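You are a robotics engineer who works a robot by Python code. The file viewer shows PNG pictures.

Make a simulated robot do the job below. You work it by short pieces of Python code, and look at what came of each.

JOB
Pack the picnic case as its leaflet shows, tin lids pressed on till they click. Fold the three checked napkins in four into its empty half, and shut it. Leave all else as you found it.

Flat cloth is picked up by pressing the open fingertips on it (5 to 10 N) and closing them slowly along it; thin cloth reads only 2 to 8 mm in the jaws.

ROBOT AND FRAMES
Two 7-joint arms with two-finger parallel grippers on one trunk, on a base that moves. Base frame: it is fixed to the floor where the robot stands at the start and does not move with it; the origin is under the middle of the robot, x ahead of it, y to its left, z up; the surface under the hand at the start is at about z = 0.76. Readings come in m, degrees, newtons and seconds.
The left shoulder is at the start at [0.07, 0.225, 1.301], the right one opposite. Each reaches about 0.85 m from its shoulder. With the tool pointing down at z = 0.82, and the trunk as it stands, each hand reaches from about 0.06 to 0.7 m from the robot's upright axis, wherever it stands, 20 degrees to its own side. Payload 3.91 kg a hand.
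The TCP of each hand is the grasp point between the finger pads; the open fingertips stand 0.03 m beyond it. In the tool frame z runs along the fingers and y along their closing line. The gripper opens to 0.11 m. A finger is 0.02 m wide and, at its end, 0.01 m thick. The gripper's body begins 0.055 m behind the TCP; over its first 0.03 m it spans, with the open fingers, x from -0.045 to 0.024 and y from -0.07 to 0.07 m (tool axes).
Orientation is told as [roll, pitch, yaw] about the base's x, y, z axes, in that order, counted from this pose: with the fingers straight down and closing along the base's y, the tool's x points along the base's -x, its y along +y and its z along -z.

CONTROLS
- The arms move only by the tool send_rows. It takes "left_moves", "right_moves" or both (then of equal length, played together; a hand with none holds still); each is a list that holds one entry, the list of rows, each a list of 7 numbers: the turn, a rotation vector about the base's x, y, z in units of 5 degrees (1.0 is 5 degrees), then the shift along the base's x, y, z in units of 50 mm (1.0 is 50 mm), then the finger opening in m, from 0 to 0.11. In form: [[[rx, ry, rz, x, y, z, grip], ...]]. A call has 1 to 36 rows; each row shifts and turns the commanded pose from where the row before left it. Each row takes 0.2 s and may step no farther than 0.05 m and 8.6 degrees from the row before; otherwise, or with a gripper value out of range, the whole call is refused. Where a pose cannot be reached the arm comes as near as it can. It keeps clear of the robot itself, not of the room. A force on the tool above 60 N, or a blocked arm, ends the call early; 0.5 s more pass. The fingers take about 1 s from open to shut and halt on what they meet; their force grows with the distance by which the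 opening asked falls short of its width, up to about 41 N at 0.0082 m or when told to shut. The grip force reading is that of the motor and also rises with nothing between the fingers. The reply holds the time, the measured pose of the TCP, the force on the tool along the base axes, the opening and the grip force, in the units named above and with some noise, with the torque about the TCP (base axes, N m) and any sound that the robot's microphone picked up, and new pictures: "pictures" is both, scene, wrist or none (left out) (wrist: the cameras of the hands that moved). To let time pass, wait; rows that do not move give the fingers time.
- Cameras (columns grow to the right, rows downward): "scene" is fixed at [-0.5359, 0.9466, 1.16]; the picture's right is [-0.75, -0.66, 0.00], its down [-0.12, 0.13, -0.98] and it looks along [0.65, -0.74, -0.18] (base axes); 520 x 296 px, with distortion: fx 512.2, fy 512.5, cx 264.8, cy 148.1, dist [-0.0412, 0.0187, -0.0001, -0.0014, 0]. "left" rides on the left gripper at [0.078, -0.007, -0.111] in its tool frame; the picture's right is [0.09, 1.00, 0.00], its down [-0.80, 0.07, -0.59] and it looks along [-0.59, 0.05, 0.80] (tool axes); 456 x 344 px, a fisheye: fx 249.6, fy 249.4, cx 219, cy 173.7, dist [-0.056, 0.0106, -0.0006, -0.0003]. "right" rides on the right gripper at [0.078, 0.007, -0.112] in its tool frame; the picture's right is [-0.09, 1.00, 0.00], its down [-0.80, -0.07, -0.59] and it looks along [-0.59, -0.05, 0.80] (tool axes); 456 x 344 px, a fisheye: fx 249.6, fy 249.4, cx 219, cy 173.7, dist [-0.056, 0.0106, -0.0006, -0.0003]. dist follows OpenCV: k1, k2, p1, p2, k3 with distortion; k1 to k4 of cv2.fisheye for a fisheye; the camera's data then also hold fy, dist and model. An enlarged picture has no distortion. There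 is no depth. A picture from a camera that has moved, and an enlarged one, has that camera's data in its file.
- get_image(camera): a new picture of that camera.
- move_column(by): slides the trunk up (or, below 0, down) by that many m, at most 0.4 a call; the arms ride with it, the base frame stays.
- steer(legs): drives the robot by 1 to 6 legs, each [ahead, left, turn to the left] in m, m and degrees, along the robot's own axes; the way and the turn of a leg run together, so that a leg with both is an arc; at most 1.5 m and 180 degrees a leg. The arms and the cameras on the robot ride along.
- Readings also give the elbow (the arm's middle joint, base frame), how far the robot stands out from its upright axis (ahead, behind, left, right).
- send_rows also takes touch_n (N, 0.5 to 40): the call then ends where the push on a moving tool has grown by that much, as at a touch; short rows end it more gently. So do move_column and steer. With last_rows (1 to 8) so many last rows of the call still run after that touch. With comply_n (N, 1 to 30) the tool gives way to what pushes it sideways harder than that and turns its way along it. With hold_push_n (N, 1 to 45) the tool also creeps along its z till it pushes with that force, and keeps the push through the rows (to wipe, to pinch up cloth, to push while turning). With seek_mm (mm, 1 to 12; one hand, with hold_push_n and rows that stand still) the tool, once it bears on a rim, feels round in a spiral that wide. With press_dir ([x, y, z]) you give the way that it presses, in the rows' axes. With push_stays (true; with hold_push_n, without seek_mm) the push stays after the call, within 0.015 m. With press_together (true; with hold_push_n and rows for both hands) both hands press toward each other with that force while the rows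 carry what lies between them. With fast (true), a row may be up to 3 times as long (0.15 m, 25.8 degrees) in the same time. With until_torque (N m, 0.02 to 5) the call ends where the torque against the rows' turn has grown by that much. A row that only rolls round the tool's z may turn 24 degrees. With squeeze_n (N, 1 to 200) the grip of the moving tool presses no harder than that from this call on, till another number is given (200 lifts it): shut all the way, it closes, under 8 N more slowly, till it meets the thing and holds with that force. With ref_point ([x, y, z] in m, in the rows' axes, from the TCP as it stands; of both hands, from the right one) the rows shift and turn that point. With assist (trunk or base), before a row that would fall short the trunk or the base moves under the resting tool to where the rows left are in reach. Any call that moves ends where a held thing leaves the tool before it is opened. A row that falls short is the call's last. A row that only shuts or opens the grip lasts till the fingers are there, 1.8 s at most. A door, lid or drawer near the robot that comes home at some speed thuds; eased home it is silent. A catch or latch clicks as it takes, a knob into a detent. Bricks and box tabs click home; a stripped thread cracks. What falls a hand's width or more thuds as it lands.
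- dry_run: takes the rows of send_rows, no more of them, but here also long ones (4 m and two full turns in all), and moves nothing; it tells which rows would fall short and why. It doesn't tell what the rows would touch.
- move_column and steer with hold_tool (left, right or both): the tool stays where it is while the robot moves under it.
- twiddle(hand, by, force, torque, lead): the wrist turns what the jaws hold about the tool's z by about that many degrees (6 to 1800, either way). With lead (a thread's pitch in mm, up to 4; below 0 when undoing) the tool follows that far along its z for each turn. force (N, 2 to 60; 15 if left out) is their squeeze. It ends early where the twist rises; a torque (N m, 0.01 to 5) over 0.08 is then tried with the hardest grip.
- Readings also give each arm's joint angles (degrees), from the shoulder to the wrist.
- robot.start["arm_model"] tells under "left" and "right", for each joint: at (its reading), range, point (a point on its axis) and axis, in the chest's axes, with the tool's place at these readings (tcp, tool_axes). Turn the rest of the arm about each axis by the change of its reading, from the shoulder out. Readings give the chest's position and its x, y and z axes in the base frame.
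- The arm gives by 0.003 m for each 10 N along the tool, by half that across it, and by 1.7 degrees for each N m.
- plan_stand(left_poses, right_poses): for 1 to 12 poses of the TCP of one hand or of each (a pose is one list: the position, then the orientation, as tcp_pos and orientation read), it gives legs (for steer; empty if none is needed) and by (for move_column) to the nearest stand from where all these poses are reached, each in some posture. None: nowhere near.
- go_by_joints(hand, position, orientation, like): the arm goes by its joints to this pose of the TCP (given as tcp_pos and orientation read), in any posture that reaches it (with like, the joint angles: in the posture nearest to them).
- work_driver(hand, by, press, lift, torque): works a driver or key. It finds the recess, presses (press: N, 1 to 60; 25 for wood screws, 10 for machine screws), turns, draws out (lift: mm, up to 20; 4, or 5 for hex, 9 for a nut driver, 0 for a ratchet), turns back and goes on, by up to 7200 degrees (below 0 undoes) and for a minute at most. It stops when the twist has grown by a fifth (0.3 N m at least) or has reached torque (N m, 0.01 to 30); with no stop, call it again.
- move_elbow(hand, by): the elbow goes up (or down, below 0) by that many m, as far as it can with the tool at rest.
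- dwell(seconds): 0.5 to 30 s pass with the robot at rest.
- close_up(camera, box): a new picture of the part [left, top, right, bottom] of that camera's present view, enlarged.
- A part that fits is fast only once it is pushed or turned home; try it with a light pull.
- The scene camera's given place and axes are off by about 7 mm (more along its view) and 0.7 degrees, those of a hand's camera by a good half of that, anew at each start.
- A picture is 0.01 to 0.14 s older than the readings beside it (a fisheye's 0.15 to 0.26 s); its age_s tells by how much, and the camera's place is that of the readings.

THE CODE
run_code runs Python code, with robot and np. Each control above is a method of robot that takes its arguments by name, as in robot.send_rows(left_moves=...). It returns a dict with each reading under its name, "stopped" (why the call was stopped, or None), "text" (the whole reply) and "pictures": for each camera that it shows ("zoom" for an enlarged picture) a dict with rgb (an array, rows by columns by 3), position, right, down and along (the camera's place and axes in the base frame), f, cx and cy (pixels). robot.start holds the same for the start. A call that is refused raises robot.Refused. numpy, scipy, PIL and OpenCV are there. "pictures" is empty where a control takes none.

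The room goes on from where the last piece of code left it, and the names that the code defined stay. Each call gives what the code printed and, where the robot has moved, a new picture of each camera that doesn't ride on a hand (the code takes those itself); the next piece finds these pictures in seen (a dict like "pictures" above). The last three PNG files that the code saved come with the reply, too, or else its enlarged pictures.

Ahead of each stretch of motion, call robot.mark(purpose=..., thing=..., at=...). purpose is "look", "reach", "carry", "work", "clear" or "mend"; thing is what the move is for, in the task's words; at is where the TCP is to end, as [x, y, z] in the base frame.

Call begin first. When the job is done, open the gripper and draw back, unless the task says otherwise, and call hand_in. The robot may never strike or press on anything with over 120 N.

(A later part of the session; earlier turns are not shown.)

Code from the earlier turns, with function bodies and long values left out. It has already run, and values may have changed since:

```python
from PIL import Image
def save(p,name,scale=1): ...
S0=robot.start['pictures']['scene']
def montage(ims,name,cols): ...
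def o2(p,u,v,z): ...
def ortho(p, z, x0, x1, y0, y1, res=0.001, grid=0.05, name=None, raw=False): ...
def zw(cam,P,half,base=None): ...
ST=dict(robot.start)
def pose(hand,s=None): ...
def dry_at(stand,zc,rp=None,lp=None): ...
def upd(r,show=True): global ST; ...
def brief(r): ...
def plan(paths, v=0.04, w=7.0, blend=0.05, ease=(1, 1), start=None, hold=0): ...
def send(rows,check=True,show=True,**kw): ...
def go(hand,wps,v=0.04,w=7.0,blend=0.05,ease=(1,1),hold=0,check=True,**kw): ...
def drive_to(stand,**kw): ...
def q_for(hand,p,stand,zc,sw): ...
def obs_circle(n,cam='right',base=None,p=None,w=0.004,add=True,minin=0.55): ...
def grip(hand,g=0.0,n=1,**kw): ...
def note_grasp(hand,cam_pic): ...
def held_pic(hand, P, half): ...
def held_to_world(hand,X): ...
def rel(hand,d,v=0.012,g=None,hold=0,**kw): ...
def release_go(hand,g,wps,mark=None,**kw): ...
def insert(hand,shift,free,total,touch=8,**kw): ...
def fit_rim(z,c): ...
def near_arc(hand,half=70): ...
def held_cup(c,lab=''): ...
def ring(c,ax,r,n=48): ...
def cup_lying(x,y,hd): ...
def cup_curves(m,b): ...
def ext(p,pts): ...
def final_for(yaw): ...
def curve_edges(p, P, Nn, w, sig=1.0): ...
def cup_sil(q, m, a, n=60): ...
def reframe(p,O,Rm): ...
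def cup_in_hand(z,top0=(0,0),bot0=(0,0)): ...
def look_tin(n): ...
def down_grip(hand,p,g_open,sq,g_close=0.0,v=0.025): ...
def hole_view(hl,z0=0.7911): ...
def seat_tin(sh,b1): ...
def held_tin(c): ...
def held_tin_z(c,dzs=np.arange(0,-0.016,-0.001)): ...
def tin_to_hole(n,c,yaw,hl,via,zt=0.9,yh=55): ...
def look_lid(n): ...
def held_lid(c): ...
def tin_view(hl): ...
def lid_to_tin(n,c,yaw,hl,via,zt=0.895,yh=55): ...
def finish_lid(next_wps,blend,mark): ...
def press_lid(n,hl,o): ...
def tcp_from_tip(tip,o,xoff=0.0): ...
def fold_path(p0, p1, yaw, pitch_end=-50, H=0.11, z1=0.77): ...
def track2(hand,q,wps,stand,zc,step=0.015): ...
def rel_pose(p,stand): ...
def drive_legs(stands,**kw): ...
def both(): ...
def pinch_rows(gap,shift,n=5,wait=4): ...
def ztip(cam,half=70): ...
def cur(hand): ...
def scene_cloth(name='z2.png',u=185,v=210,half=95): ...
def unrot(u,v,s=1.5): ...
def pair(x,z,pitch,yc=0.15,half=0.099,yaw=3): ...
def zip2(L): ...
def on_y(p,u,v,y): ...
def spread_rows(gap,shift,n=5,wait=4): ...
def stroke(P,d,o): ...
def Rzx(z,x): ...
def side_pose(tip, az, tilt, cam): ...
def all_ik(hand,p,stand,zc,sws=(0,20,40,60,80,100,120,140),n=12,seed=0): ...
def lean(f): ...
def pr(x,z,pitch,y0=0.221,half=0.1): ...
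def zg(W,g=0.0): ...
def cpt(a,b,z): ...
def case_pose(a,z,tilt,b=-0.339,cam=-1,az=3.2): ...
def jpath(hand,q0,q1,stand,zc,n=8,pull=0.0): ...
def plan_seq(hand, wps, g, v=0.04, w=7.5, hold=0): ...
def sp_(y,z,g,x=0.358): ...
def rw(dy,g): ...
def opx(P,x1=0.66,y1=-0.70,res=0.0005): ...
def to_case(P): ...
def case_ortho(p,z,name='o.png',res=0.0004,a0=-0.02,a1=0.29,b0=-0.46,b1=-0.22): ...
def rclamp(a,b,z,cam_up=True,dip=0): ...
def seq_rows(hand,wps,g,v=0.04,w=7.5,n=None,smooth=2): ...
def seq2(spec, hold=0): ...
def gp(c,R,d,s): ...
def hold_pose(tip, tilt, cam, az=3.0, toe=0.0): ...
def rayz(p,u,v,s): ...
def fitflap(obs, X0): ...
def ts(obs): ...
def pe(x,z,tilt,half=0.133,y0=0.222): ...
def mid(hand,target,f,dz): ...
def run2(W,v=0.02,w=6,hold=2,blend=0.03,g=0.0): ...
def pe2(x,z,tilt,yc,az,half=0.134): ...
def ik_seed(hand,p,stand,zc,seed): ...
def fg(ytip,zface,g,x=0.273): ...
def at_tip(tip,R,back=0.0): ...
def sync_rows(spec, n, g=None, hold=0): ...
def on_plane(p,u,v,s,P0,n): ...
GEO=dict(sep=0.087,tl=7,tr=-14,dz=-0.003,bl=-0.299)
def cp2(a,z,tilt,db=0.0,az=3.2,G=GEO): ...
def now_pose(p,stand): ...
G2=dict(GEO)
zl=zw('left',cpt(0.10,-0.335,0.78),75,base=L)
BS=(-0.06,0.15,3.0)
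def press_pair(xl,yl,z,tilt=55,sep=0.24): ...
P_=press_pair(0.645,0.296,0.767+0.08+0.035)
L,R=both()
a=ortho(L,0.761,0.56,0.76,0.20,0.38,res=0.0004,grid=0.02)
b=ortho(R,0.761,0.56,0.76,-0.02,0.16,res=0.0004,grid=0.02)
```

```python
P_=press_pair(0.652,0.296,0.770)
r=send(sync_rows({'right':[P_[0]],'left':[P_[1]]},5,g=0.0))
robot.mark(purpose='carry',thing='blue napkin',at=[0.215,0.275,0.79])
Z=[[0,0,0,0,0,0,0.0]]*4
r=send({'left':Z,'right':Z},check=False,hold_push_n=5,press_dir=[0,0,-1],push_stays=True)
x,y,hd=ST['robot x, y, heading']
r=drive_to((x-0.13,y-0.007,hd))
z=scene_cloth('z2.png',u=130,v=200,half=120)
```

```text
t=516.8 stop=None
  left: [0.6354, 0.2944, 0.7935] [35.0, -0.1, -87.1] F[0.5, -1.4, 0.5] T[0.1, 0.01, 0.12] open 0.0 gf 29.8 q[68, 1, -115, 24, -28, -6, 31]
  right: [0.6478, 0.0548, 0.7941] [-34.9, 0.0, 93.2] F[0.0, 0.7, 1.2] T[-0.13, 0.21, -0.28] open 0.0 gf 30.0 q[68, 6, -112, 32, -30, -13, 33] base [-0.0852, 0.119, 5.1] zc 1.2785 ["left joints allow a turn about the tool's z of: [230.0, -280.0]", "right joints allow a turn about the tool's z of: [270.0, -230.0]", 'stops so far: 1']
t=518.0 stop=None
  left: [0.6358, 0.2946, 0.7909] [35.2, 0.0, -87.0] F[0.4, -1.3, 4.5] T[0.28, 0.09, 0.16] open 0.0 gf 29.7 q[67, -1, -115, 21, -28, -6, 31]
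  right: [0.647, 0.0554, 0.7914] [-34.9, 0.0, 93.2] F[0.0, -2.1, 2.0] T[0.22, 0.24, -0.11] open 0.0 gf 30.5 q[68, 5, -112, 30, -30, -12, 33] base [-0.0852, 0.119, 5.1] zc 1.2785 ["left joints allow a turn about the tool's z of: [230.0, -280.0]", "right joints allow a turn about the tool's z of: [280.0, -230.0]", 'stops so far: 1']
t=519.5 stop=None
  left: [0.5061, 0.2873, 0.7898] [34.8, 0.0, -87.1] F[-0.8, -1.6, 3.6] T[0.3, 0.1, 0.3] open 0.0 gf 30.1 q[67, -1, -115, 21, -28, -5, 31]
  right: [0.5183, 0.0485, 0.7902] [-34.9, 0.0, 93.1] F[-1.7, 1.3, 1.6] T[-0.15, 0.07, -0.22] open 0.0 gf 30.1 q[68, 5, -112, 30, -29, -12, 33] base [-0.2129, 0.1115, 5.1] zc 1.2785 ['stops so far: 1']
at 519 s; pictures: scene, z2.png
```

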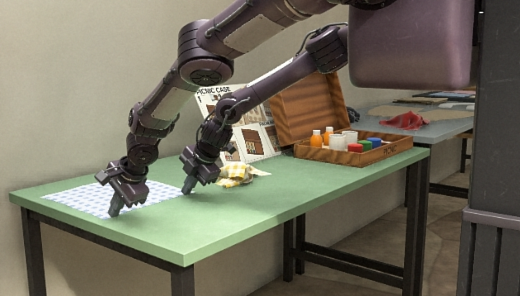

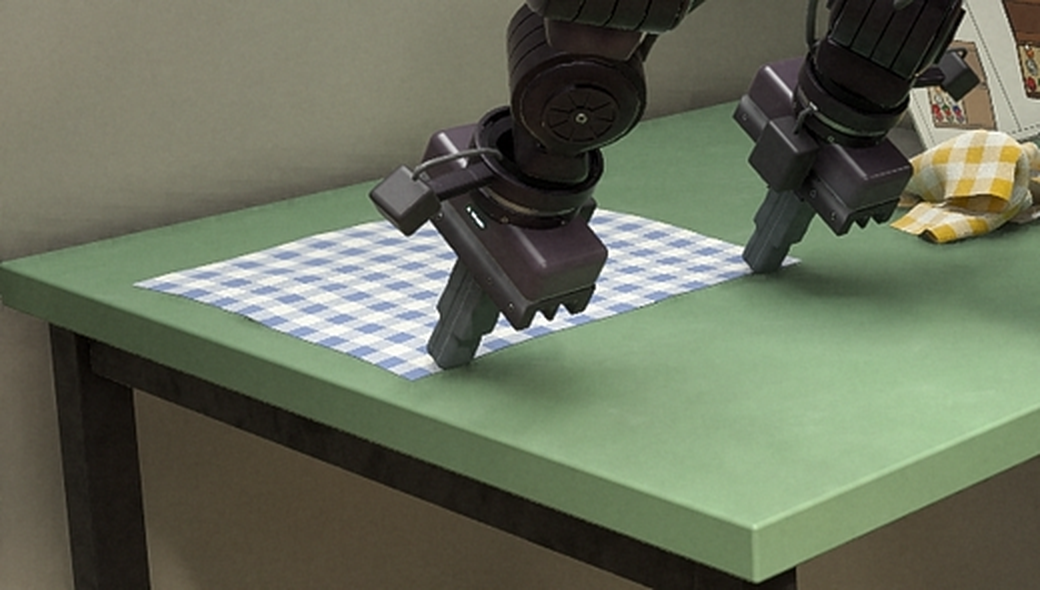

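```python
Pl,Rl=pose('left');tl=Pl+Rl[:,2]*0.03;print(tl)
d=np.array([0.237-tl[0],(0.237-tl[0])*0.0523,0]);n=12
sp=np.ones(n);sp[0]=.4;sp[1]=.8;sp[-1]=.3;sp[-2]=.65;sp/=sp.sum()
rows=[[0,0,0,float(d[0]*s/.05),float(d[1]*s/.05),0,0.0] for s in sp]
print(robot.dry_run(left_moves=[rows],right_moves=[rows])['text'])
r=send({'left':rows+Z[:1],'right':rows+Z[:1]},check=False,hold_push_n=4,press_dir=[0,0,-1])
L,R=both()
a=ortho(L,0.761,0.16,0.36,0.18,0.36,res=0.0004,grid=0.02);b=ortho(R,0.761,0.16,0.36,-0.04,0.14,res=0.0004,grid=0.02)
montage([a,b],'o.png',2);montage([Image.fromarray(L['rgb']),Image.fromarray(R['rgb'])],'m.png',2)
z=scene_cloth('z2.png',u=195,v=225,half=100)
```

```text
[0.5232 0.2882 0.7652]
every row is in reach
t=522.5 stop=None
  left: [0.2183, 0.2724, 0.7897] [35.5, -0.2, -87.0] F[6.1, -0.7, 4.5] T[0.16, -0.13, -0.08] open 0.0 gf 29.8 q[68, 38, -121, 105, -18, -55, 39]
  right: [0.23, 0.0332, 0.7899] [-35.4, 0.0, 93.0] F[4.1, 2.5, 2.6] T[-0.26, -0.09, -0.41] open 0.0 gf 30.2 q[65, 37, -118, 106, -23, -59, 43] base [-0.2133, 0.1116, 5.1] zc 1.2785 ["left joints allow a turn about the tool's z of: [240.0, -280.0]", "right joints allow a turn about the tool's z of: [280.0, -250.0]", 'stops so far: 1']
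at 523 s; pictures: scene, o.png, m.png, z2.png
```

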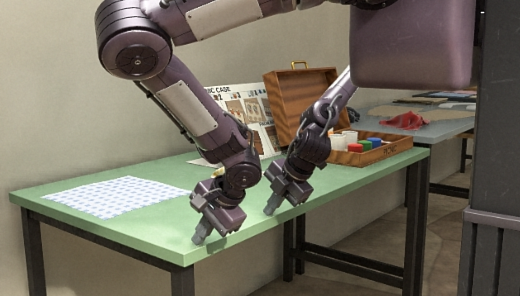

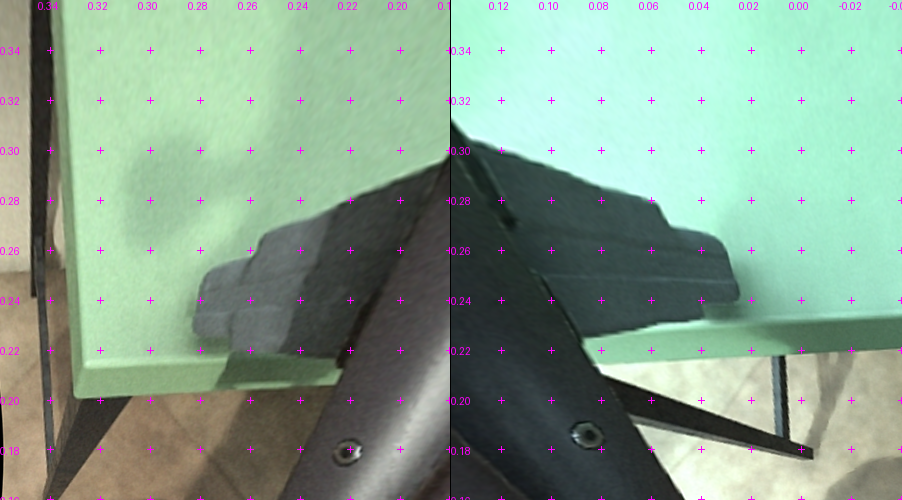

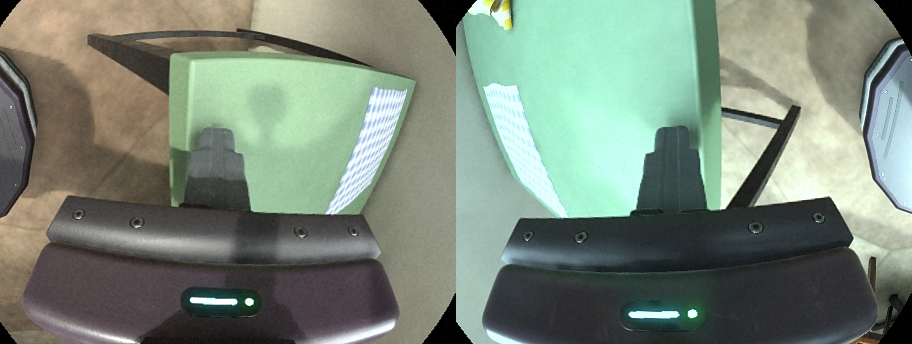

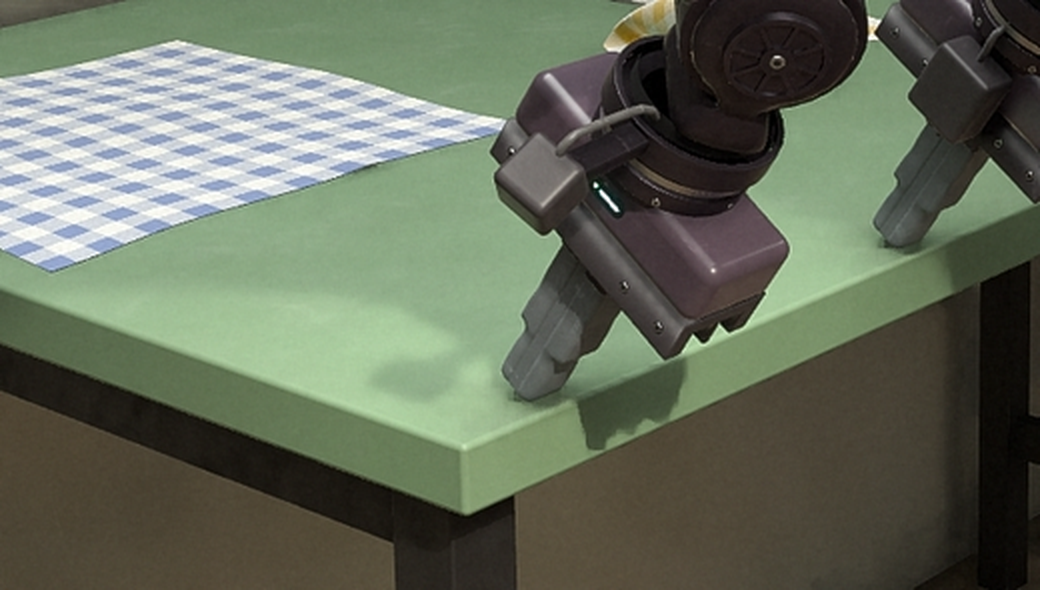

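```python
zs=zw('scene',[0.53,0.17,0.76],110,base=S0);save(zs,'z.png',2)
ortho(zs,0.761,0.45,0.86,-0.05,0.37,res=0.0007,grid=0.05,name='o.png')
for stand in[(-0.05,0.13,3),(-0.04,0.10,6)]:
  for zc_ in(1.16,1.2,1.24,1.28):
    tr_=[0.548,0.045,0.7925,0,-2,3];tl_=[0.535,0.292,0.7925,0,-2,3]
    print(stand,zc_,[(np.round(q).astype(int).tolist(),e) for q,e,*_ in (track2('right',np.array(ST['right_joint angles']),[tr_],stand,zc_),track2('left',np.array(ST['left_joint angles']),[tl_],stand,zc_))],dry_at(stand,zc_,[tr_],[tl_])['text'][:90])
```

```text
(-0.05, 0.13, 3) 1.16 [([74, 16, -80, 52, -83, -16, 124], 0), ([74, 17, -81, 53, -83, -16, 124], 0)] every row is in reach
(-0.05, 0.13, 3) 1.2 [([63, 12, -60, 44, -83, -35, 112], 0), ([64, 14, -64, 46, -83, -32, 113], 0)] every row is in reach
(-0.05, 0.13, 3) 1.24 [([59, 10, -57, 38, -76, -39, 104], 0), ([61, 12, -64, 40, -76, -33, 107], 0)] every row is in reach
(-0.05, 0.13, 3) 1.28 [([57, 7, -57, 31, -68, -38, 96], 0), ([59, 8, -63, 32, -69, -33, 99], 0)] every row is in reach
(-0.04, 0.1, 6) 1.16 [([74, 18, -82, 58, -83, -15, 131], 0), ([74, 17, -81, 53, -83, -16, 121], 0)] every row is in reach
(-0.04, 0.1, 6) 1.2 [([64, 15, -67, 51, -83, -29, 122], 0), ([64, 14, -65, 46, -82, -31, 111], 0)] every row is in reach
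(-0.04, 0.1, 6) 1.24 [([56, 12, -55, 45, -79, -41, 111], 0), ([61, 12, -65, 40, -76, -32, 105], 0)] every row is in reach
(-0.04, 0.1, 6) 1.28 [([54, 9, -56, 38, -70, -41, 102], 0), ([59, 9, -65, 32, -69, -32, 97], 0)] every row is in reach
at 523 s; pictures: scene, z.png, o.png
```

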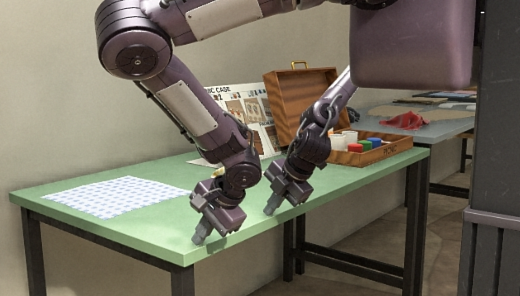

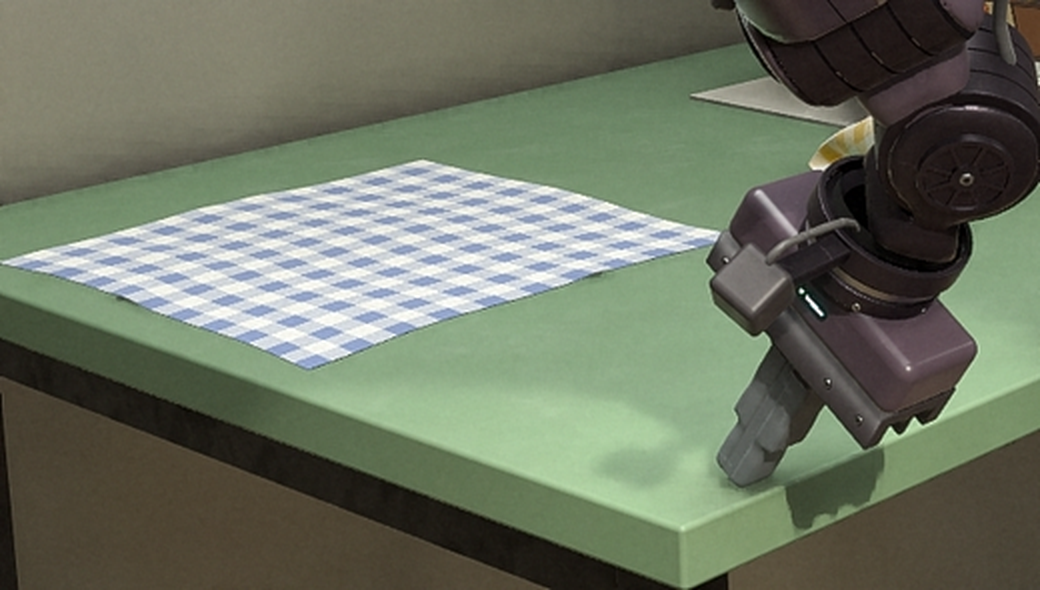

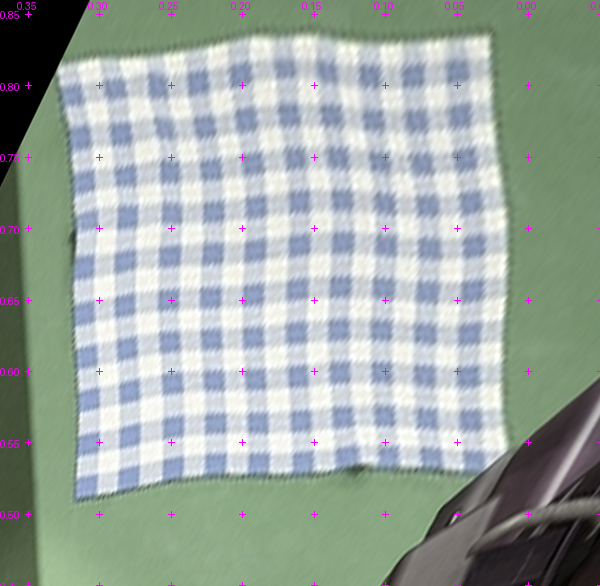

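```python
robot.mark(purpose='reach',thing='blue napkin',at=[0.526,0.289,0.7925])
PS=(-0.055,0.135,4.0)
tr_=[0.535,0.042,0.84,0,-2,3];tl_=[0.521,0.289,0.84,0,-2,3]
wr=now_pose(tr_,PS);wl=now_pose(tl_,PS)
rows=seq2({'right':([mid('right',wr,0.3,0.03),wr],0.04,0.035,8),'left':([mid('left',wl,0.3,0.03),wl],0.04,0.035,8)})
r=send(rows)
r=drive_to(PS)
L,R=both()
a=ortho(L,0.761,0.47,0.60,0.22,0.35,res=0.00025,grid=0.01);b=ortho(R,0.761,0.47,0.60,-0.02,0.11,res=0.00025,grid=0.01)
montage([a,b],'o.png',2)
```

```text
t=525.8 stop=None
  left: [0.3584, 0.2754, 0.837] [-0.6, -1.7, 4.2] F[0.3, 0.5, -0.4] T[-0.06, 0.05, -0.02] open 0.039 gf 0.0 q[61, 13, -65, 47, -79, -33, 113]
  right: [0.3786, 0.0298, 0.8382] [0.5, -2.1, 4.3] F[-1.5, 0.1, -0.1] T[-0.19, -0.21, -0.14] open 0.039 gf 0.1 q[58, 16, -59, 50, -80, -36, 112] base [-0.2134, 0.1116, 5.1] zc 1.2777 ["left joints allow a turn about the tool's z of: [330.0, -210.0]", "right joints allow a turn about the tool's z of: [220.0, -330.0]", 'stops so far: 1']
t=527.7 stop=None
  left: [0.5146, 0.2897, 0.8378] [-0.5, -1.9, 3.2] F[0.2, -0.5, 0.0] T[0.15, 0.04, 0.02] open 0.039 gf 0.0 q[60, 13, -65, 47, -79, -33, 113]
  right: [0.5305, 0.0423, 0.8391] [0.5, -2.2, 3.3] F[1.9, 0.5, 0.9] T[-0.05, 0.12, -0.01] open 0.039 gf 0.0 q[58, 16, -59, 50, -80, -36, 112] base [-0.0594, 0.1362, 4.0] zc 1.2778 ['stops so far: 1']
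at 528 s; pictures: scene, o.png
```

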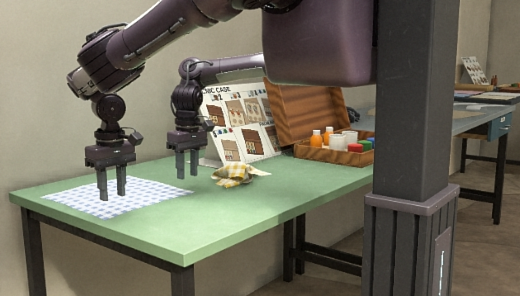

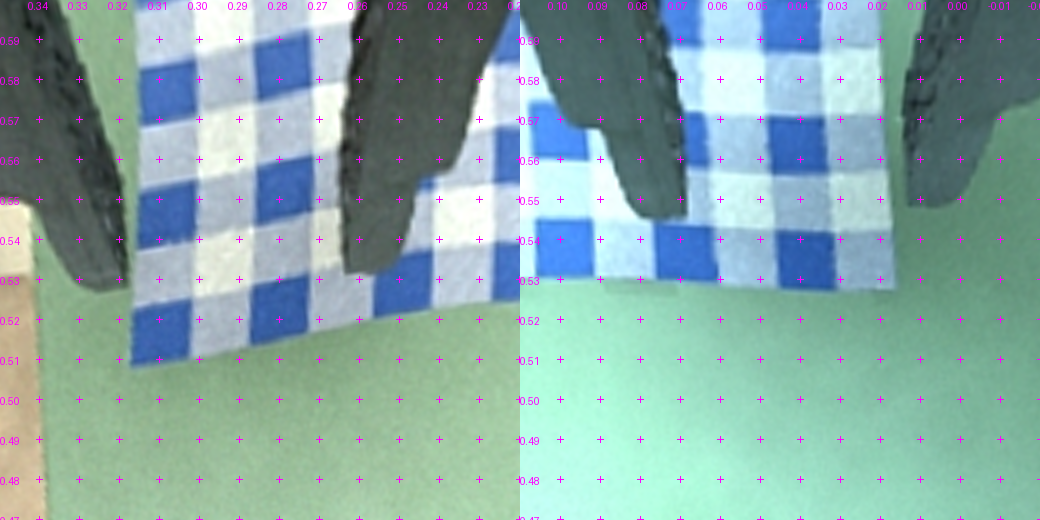

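```python
r=send(sync_rows({'right':[[0.5395,0.043,0.81,0,-2,1],[0.5395,0.043,0.7925,0,-2,1]],'left':[[0.5245,0.2905,0.81,0,-2,6],[0.5245,0.2905,0.7925,0,-2,6]]},6,g=0.04))
a=[Image.fromarray(ztip(h_,70)['rgb']) for h_ in('left','right')]
robot.mark(purpose='work',thing='blue napkin',at=[0.526,0.271,0.791])
r=send({'left':pinch_rows(0.04,(0.002,-0.019)),'right':pinch_rows(0.04,(0,0.019))},check=False,hold_push_n=7)
b=[Image.fromarray(ztip(h_,70)['rgb']) for h_ in('left','right')]
montage(a+b,'m.png',2)
```

```text
t=529.9 stop=None
  left: [0.5274, 0.29, 0.7914] [-0.1, -1.9, 5.8] F[-0.4, 1.7, 2.3] T[-0.07, 0.03, 0.03] open 0.039 gf 0.2 q[60, 7, -67, 32, -70, -31, 105]
  right: [0.5418, 0.0429, 0.7916] [0.2, -1.9, 1.0] F[-2.0, 0.8, 5.8] T[-0.09, -0.21, -0.13] open 0.039 gf 0.1 q[57, 11, -62, 37, -70, -35, 104] base [-0.0591, 0.1362, 4.0] zc 1.2779 ["left joints allow a turn about the tool's z of: [330.0, -190.0]", "right joints allow a turn about the tool's z of: [200.0, -330.0]", 'stops so far: 1']
t=532.4 stop=None
  left: [0.5301, 0.2706, 0.7914] [-0.1, -1.8, 5.9] F[0.5, 2.3, 4.9] T[-0.11, -0.06, -0.08] open 0.0023 gf 9.9 q[61, 3, -67, 28, -69, -31, 104]
  right: [0.5421, 0.0625, 0.7915] [0.1, -1.7, 0.9] F[-1.8, -2.2, 7.8] T[0.17, 0.02, -0.24] open 0.0018 gf 41.1 q[58, 7, -62, 33, -70, -35, 103] base [-0.0591, 0.1362, 4.0] zc 1.2778 ["left joints allow a turn about the tool's z of: [330.0, -180.0]", "right joints allow a turn about the tool's z of: [190.0, -330.0]", 'stops so far: 1']
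at 532 s; pictures: scene, m.png
```

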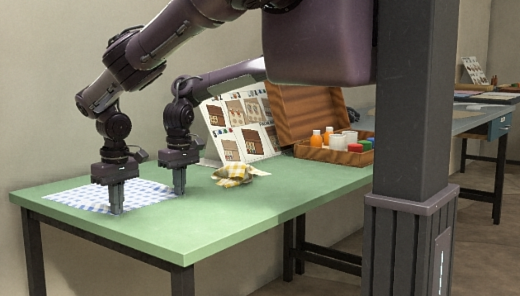

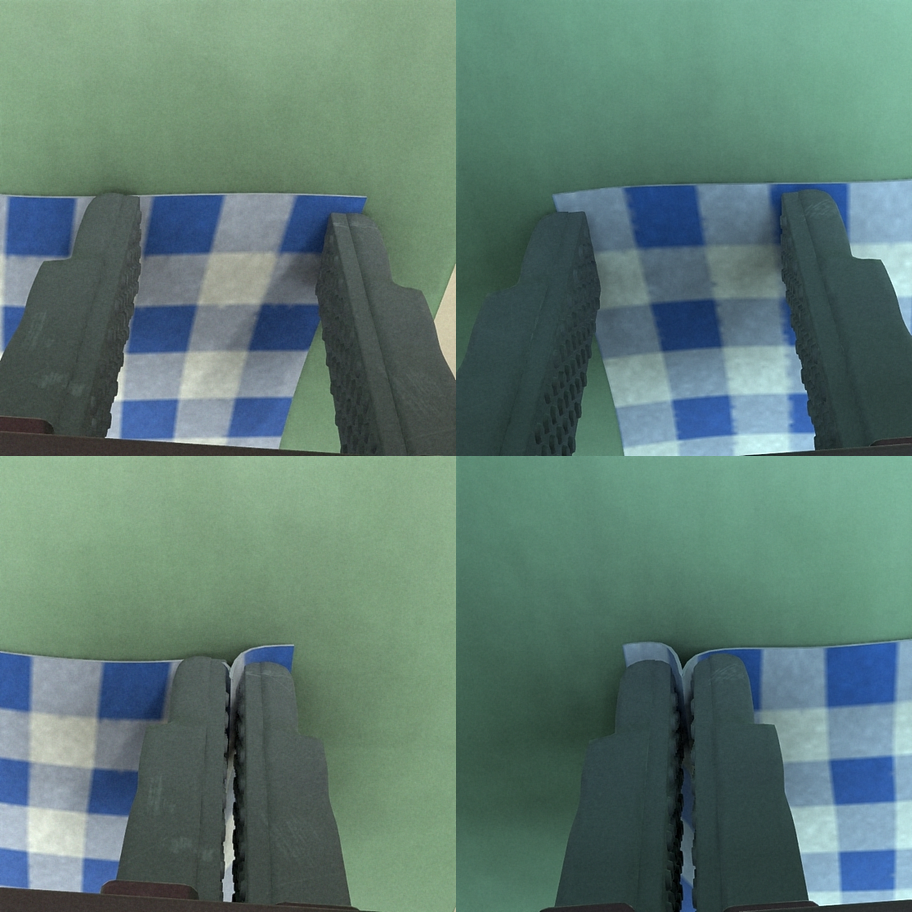

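```python
def pp(x,z,pitch,y0=0.213,half=0.1035,yaw=3): return pair(x,z,pitch,yc=y0+(x-0.33)*0.052,half=half,yaw=yaw)
LS=(-0.165,0.20,3.0)
EW=[pp(0.185,1.09,15),pp(0.18,1.0,15),pp(0.255,0.995,15),pp(0.335,0.955,10),pp(0.39,0.912,2),pp(0.43,0.89,-4),pp(0.40,0.86,-8),pp(0.34,0.83,-8),pp(0.29,0.795,-5),pp(0.262,0.765,-2)]
for zc_ in(1.32,1.36,1.40):
    for i,h_ in((0,'right'),(1,'left')):
        q1_,e0,*_=track2(h_,np.array(ST[h_+'_joint angles']),[EW[0][i]],LS,zc_)
        print(zc_,h_,np.round(q1_),e0,track2(h_,q1_,[w[i] for w in EW],LS,zc_))
    print(dry_at(LS,zc_,[w[0] for w in EW],[w[1] for w in EW])['text'][:300])
```

```text
1.32 right [ 113.   35. -105.  117.  -83.   31.  169.] 0 (array([  78.3451,   21.2   , -127.673 ,   86.1622,  -46.7077,   -9.8539,
        155.3578]), 0, 2, (1, np.int64(5)), 12)
1.32 left [ 111.   30. -103.  114.  -83.   31.  171.] 4 (array([  73.8544,   19.008 , -120.4962,   83.0075,  -52.1326,  -12.7335,
        154.3645]), 4, 1, (1, np.int64(5)), 9)
every row is in reach
1.36 right [ 105.   36. -104.  116.  -83.   23.  169.] 0 (array([  71.2335,   19.5672, -125.6249,   78.2124,  -44.7789,  -11.0622,
        150.3877]), 0, 2, (1, np.int64(5)), 10)
1.36 left [ 103.   30. -102.  113.  -83.   24.  171.] 2 (array([  69.7092,   15.608 , -123.2713,   75.5159,  -47.3757,  -11.7179,
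        151.8786]), 2, 1, (1, np.int64(5)), 6)
every row is in reach
1.4 right [  97.   36. -103.  114.  -83.   16.  167.] 0 (array([  64.1555,   17.2243, -123.2781,   68.9822,  -42.6261,  -11.3499,
        144.9227]), 0, 2, (1, np.int64(5)), 8)
1.4 left [  96.   30. -101.  111.  -83.   17.  170.] 0 (array([  64.0016,   12.4496, -123.6643,   66.389 ,  -43.963 ,  -10.8497,
        147.8436]), 0, 2, (1, np.int64(7)), 3)
every row is in reach
at 532 s; pictures: scene
```

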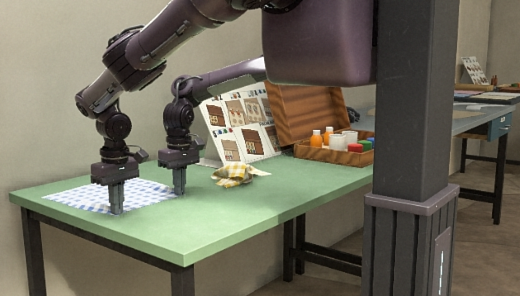

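```python
robot.mark(purpose='carry',thing='blue napkin',at=[0.27,0.21,1.13])
r=run2([pair(0.525,0.81,0,yc=0.167,half=0.1035),pair(0.47,0.92,8,yc=0.165,half=0.1035),pair(0.385,1.0,14,yc=0.16,half=0.1035)],v=0.03,hold=0)
r=upd(robot.move_column(by=0.105))
r=drive_to((-0.19,0.19,3.0))
L,R=both();montage([Image.fromarray(L['rgb']),Image.fromarray(R['rgb'])],'m.png',2)
z=zw('scene',[0.26,0.21,0.95],170,base=S0);save(z,'z.png',2)
```

```text
t=535.5 stop=None
  left: [0.3861, 0.264, 1.0269] [0.3, 13.9, 3.2] F[0.3, -0.3, -0.8] T[0.15, 0.11, -0.02] open 0.0023 gf 10.0 q[109, 22, -114, 94, -78, 29, 158]
  right: [0.3973, 0.0565, 1.0267] [-0.1, 13.9, 3.3] F[-1.1, -1.8, -0.2] T[0.17, -0.3, -0.3] open 0.0018 gf 41.2 q[110, 25, -114, 96, -78, 28, 158] base [-0.0591, 0.1362, 4.0] zc 1.2768 ["left joints allow a turn about the tool's z of: [340.0, -10.0]", "right joints allow a turn about the tool's z of: [10.0, -340.0]", 'stops so far: 1']
t=537.7 stop=None
  left: [0.3867, 0.2639, 1.1315] [0.3, 13.9, 3.2] F[-0.2, -0.6, 0.8] T[0.03, 0.05, 0.05] open 0.0023 gf 10.7 q[109, 22, -114, 94, -78, 29, 158]
  right: [0.398, 0.0567, 1.1307] [-0.1, 13.9, 3.3] F[0.1, -0.2, 0.8] T[-0.04, 0.01, -0.2] open 0.0018 gf 40.9 q[109, 26, -114, 96, -78, 28, 158] base [-0.0591, 0.1362, 4.0] zc 1.3824 ['stops so far: 1']
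t=540.0 stop=None
  left: [0.2573, 0.3105, 1.1328] [0.3, 13.8, 2.1] F[-0.1, 0.1, 0.0] T[0.15, -0.02, -0.16] open 0.0023 gf 10.1 q[109, 22, -114, 94, -78, 29, 158]
  right: [0.2648, 0.1029, 1.1321] [-0.1, 13.8, 2.2] F[-1.6, 0.5, 0.3] T[-0.03, -0.31, 0.01] open 0.0018 gf 40.8 q[109, 25, -114, 96, -78, 28, 158] base [-0.1896, 0.1894, 3.0] zc 1.3825 ['stops so far: 1']
at 543 s; pictures: scene, m.png, z.png
```

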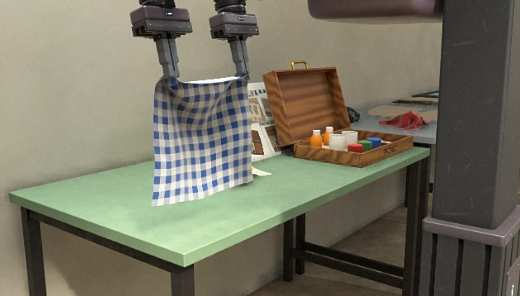

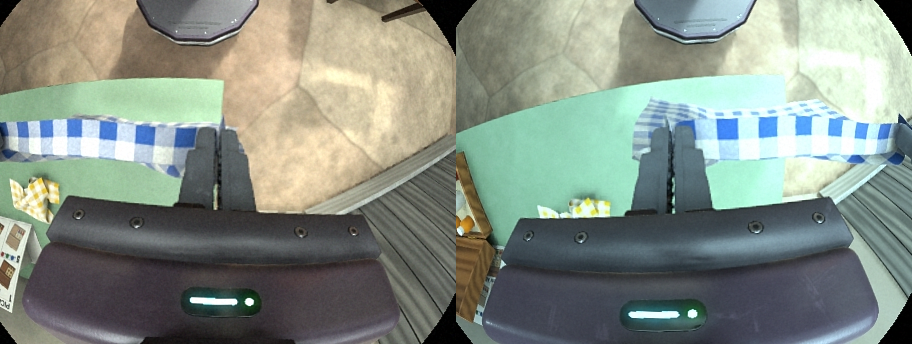

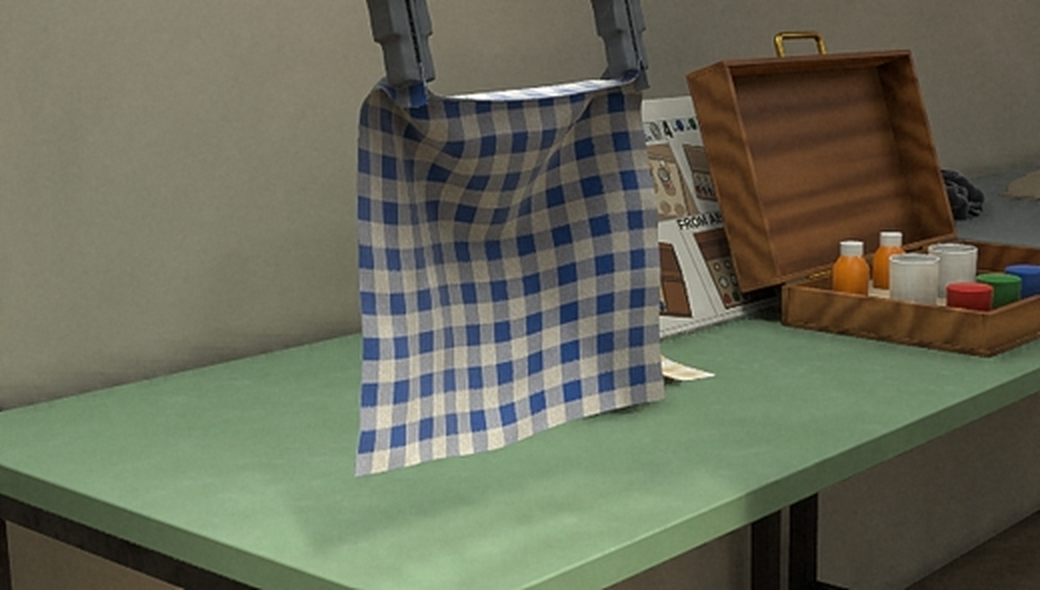

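```python
print(ts([(R,1,196,98),(z,2,664,400)]),ts([(R,1,368,100),(z,2,356,476)]))
for h_ in('left','right'):
    P,R_=pose(h_);print(h_,P+R_[:,2]*0.03)
```

```text
(array([0.2564, 0.0628, 0.8468]), array([0.0036, 0.0036])) (array([0.2526, 0.3653, 0.8588]), array([0.0007, 0.0007]))
left [0.2501 0.3104 1.1037]
right [0.2577 0.1026 1.103 ]
at 543 s; pictures: none, as the robot has not moved
```

```python
robot.mark(purpose='work',thing='blue napkin',at=[0.40,0.21,0.925])
Y0=0.206
r=run2([pp(0.185,1.06,12,Y0),pp(0.178,0.978,12,Y0),pp(0.255,0.972,14,Y0),pp(0.335,0.937,10,Y0),pp(0.402,0.892,0,Y0)],v=0.02)
L,R=both();montage([Image.fromarray(L['rgb']),Image.fromarray(R['rgb'])],'m.png',2)
z=scene_cloth('z2.png',u=185,v=212,half=115)
a=ortho(L,0.762,0.19,0.46,0.20,0.42,res=0.0004,grid=0.02);b=ortho(R,0.762,0.19,0.46,0.02,0.24,res=0.0004,grid=0.02)
montage([a,b],'o.png',2)
```

```text
t=548.5 stop=None
  left: [0.3984, 0.3118, 0.9211] [-0.1, -0.1, 3.1] F[-0.8, -0.5, -0.1] T[0.0, -0.06, 0.1] open 0.0023 gf 10.0 q[81, 3, -123, 45, -59, 15, 139]
  right: [0.4092, 0.1057, 0.9211] [0.0, -0.1, 3.1] F[-1.1, -0.8, 0.1] T[0.1, -0.18, -0.18] open 0.0018 gf 41.3 q[82, 7, -124, 49, -57, 16, 139] base [-0.1893, 0.1894, 3.0] zc 1.3815 ["left joints allow a turn about the tool's z of: [330.0, -190.0]", "right joints allow a turn about the tool's z of: [200.0, -330.0]", 'stops so far: 1']
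at 549 s; pictures: scene, m.png, z2.png, o.png
```

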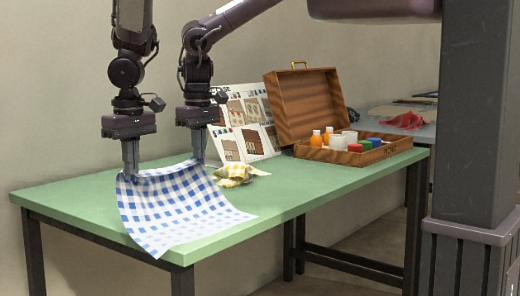

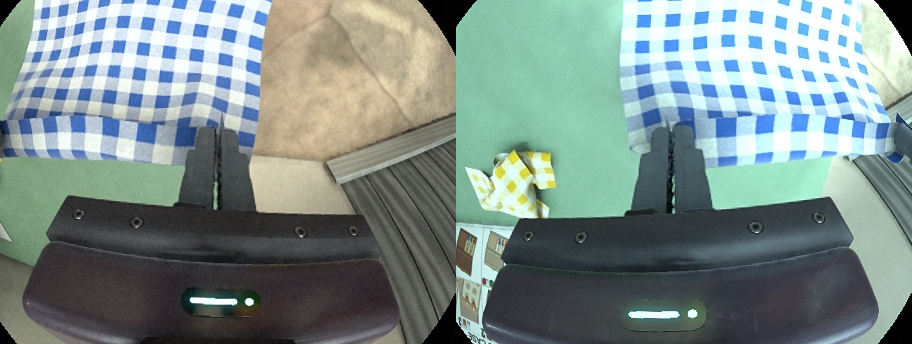

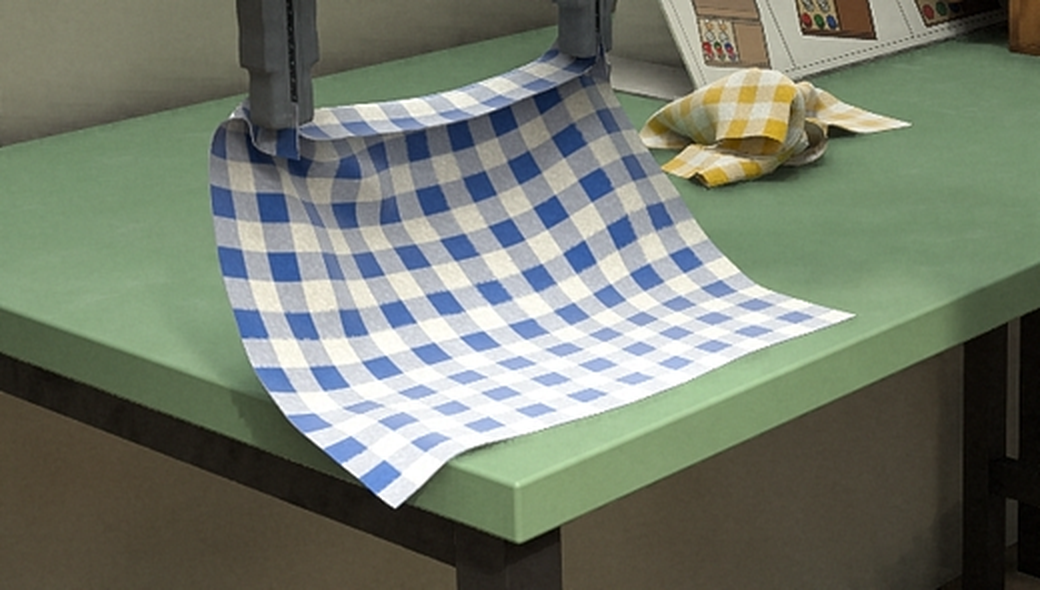

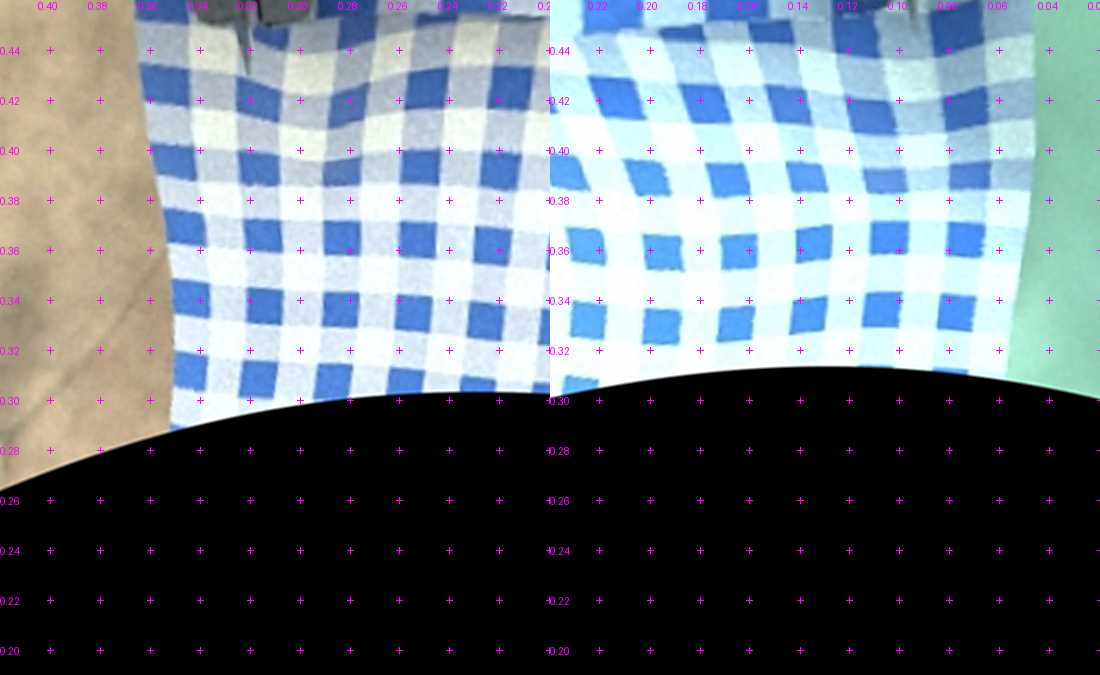

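```python
print([np.round(o2(z,*uv,0.762),3) for uv in[(856,315),(700,372),(560,424),(455,453)]])
r=run2([pp(0.412,0.888,-2,Y0+0.02)],v=0.012,hold=1)
z=scene_cloth('z2.png',u=185,v=212,half=115)
L,R=both()
a=ortho(L,0.762,0.27,0.46,0.20,0.42,res=0.0004,grid=0.02);b=ortho(R,0.762,0.27,0.46,0.02,0.24,res=0.0004,grid=0.02)
montage([a,b],'o.png',2)
```

```text
[array([0.249, 0.06 , 0.762]), array([0.25 , 0.177, 0.762]), array([0.25 , 0.269, 0.762]), array([0.259, 0.324, 0.762])]
t=549.7 stop=None
  left: [0.4058, 0.3338, 0.9184] [0.2, -1.7, 3.1] F[0.5, -1.6, -0.5] T[0.24, 0.04, 0.03] open 0.0023 gf 10.6 q[81, 6, -123, 46, -57, 14, 138]
  right: [0.4161, 0.1274, 0.9181] [-0.1, -2.0, 3.0] F[2.4, 0.8, 0.8] T[0.06, 0.25, -0.16] open 0.0018 gf 40.8 q[81, 3, -124, 45, -56, 15, 140] base [-0.1893, 0.1894, 3.0] zc 1.3815 ["left joints allow a turn about the tool's z of: [330.0, -200.0]", "right joints allow a turn about the tool's z of: [190.0, -330.0]", 'stops so far: 1']
at 550 s; pictures: scene, z2.png, o.png
```

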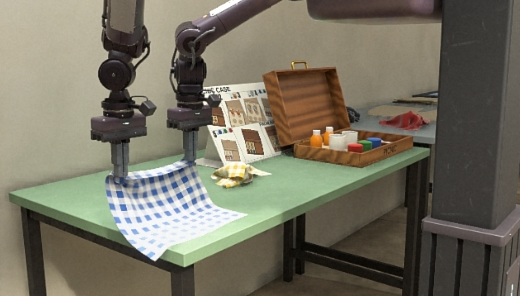

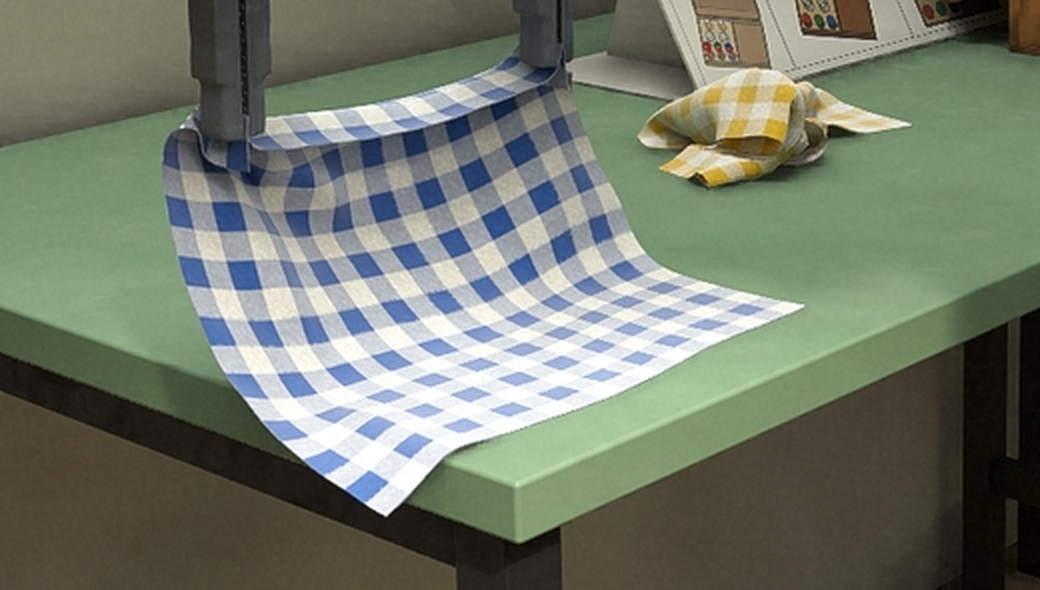

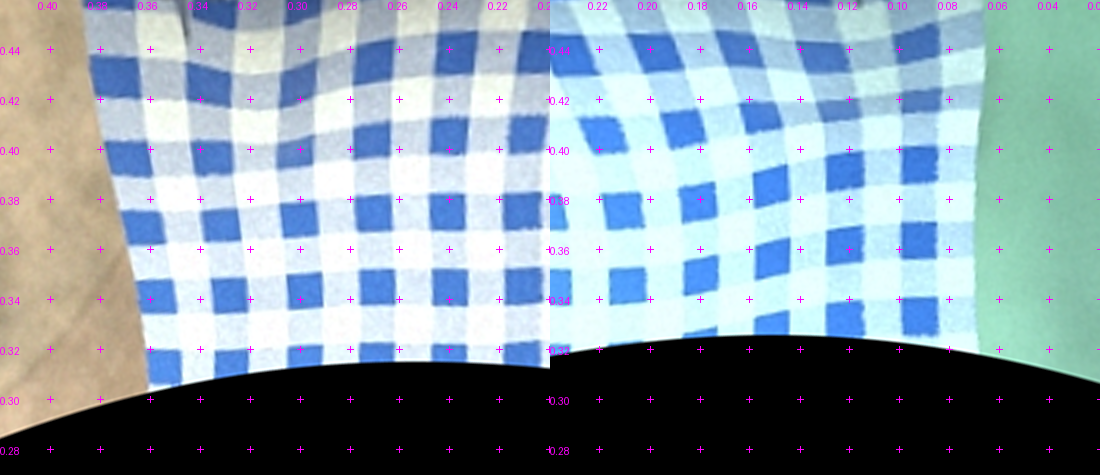

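```python
print([np.round(o2(z,*uv,0.762),3) for uv in[(805,306),(670,365),(560,417),(445,455)]])
W=[pair(0.42,0.862,-6,yc=0.224,half=.1035),pair(0.365,0.838,-8,yc=0.22,half=.1035),pair(0.315,0.80,-6,yc=0.217,half=.1035),pair(0.287,0.775,-3,yc=0.215,half=.1035)]
r=run2(W,v=0.017,blend=0.025)
z=scene_cloth('z2.png',u=180,v=222,half=100)
L,R=both()
a=ortho(L,0.762,0.22,0.40,0.22,0.39,res=0.0003,grid=0.02);b=ortho(R,0.762,0.22,0.40,0.04,0.21,res=0.0003,grid=0.02)
montage([a,b],'o.png',2)
```

```text
[array([0.28 , 0.067, 0.762]), array([0.269, 0.179, 0.762]), array([0.257, 0.263, 0.762]), array([0.26 , 0.328, 0.762])]
t=553.7 stop=None
  left: [0.2797, 0.3182, 0.805] [0.0, -3.3, 3.1] F[0.3, -1.2, -0.6] T[0.29, 0.14, -0.03] open 0.0023 gf 9.8 q[66, 16, -118, 65, -48, -11, 142]
  right: [0.2914, 0.1114, 0.8053] [0.2, -3.1, 2.8] F[-1.5, 1.9, 1.1] T[-0.17, -0.23, -0.01] open 0.0018 gf 41.4 q[66, 16, -117, 65, -48, -10, 142] base [-0.1893, 0.1894, 3.0] zc 1.3825 ["left joints allow a turn about the tool's z of: [330.0, -180.0]", "right joints allow a turn about the tool's z of: [180.0, -330.0]", 'stops so far: 1']
at 554 s; pictures: scene, z2.png, o.png
```

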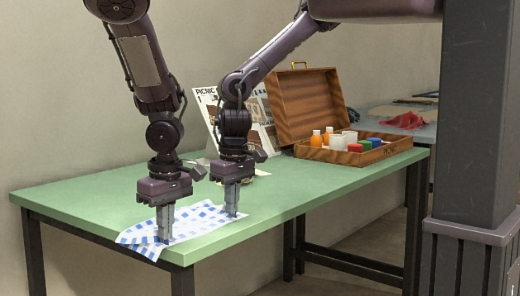

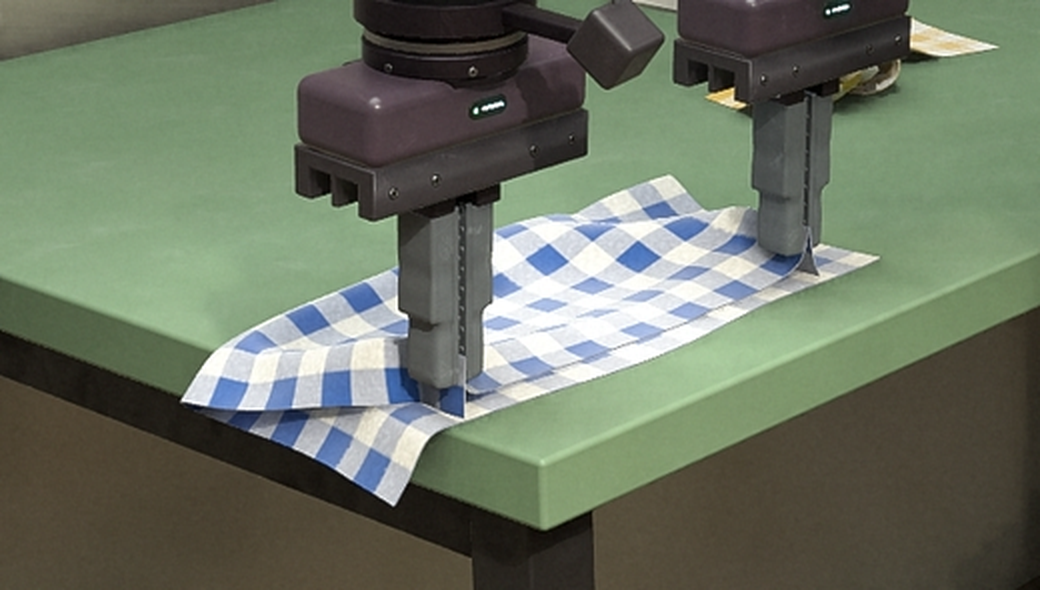

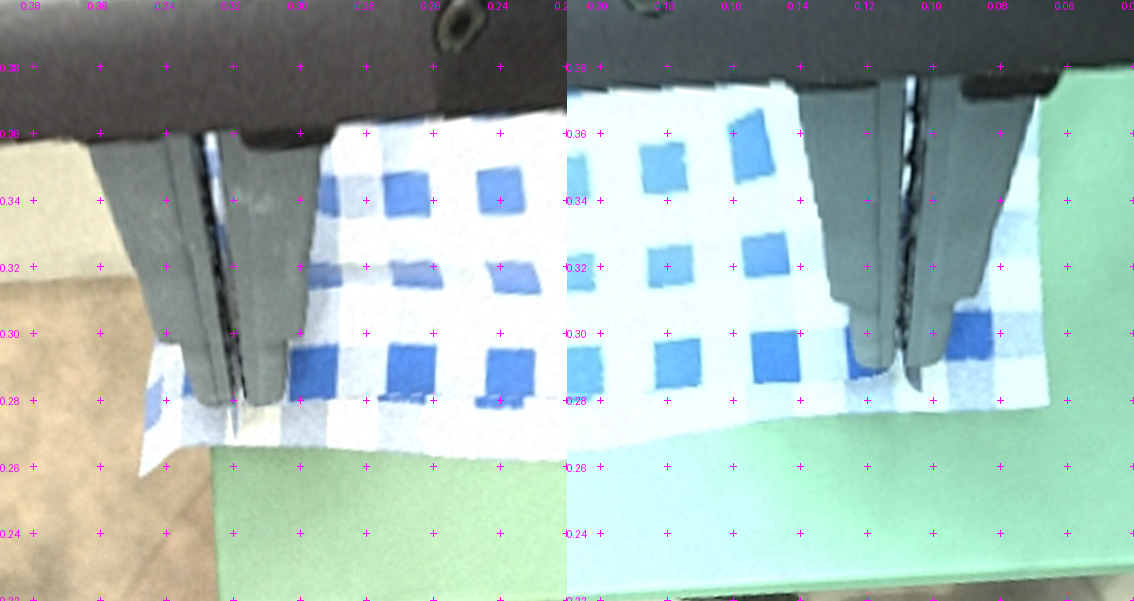

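```python
W=[pair(0.280,0.771,-2,yc=0.215,half=.0995,yaw=4),pair(0.277,0.7645,-2,yc=0.215,half=.097,yaw=4)]
r=run2(W,v=0.005,blend=0.004,hold=1)
a=[Image.fromarray(ztip(h_,70)['rgb']) for h_ in('left','right')]
montage(a,'m.png',2)
z=scene_cloth('z2.png',u=195,v=232,half=70)
```

```text
t=555.2 stop=None
  left: [0.2698, 0.3121, 0.7946] [-0.2, -2.2, 3.6] F[0.4, -1.5, -0.5] T[0.22, 0.18, 0.02] open 0.0023 gf 10.3 q[64, 15, -117, 64, -48, -10, 143]
  right: [0.2821, 0.118, 0.794] [0.0, -1.8, 4.2] F[-0.5, -0.6, 2.4] T[0.32, 0.02, 0.06] open 0.0018 gf 41.5 q[64, 14, -117, 62, -48, -10, 140] base [-0.1893, 0.1894, 3.0] zc 1.3825 ["left joints allow a turn about the tool's z of: [330.0, -170.0]", "right joints allow a turn about the tool's z of: [180.0, -330.0]", 'stops so far: 1']
at 555 s; pictures: scene, m.png, z2.png
```

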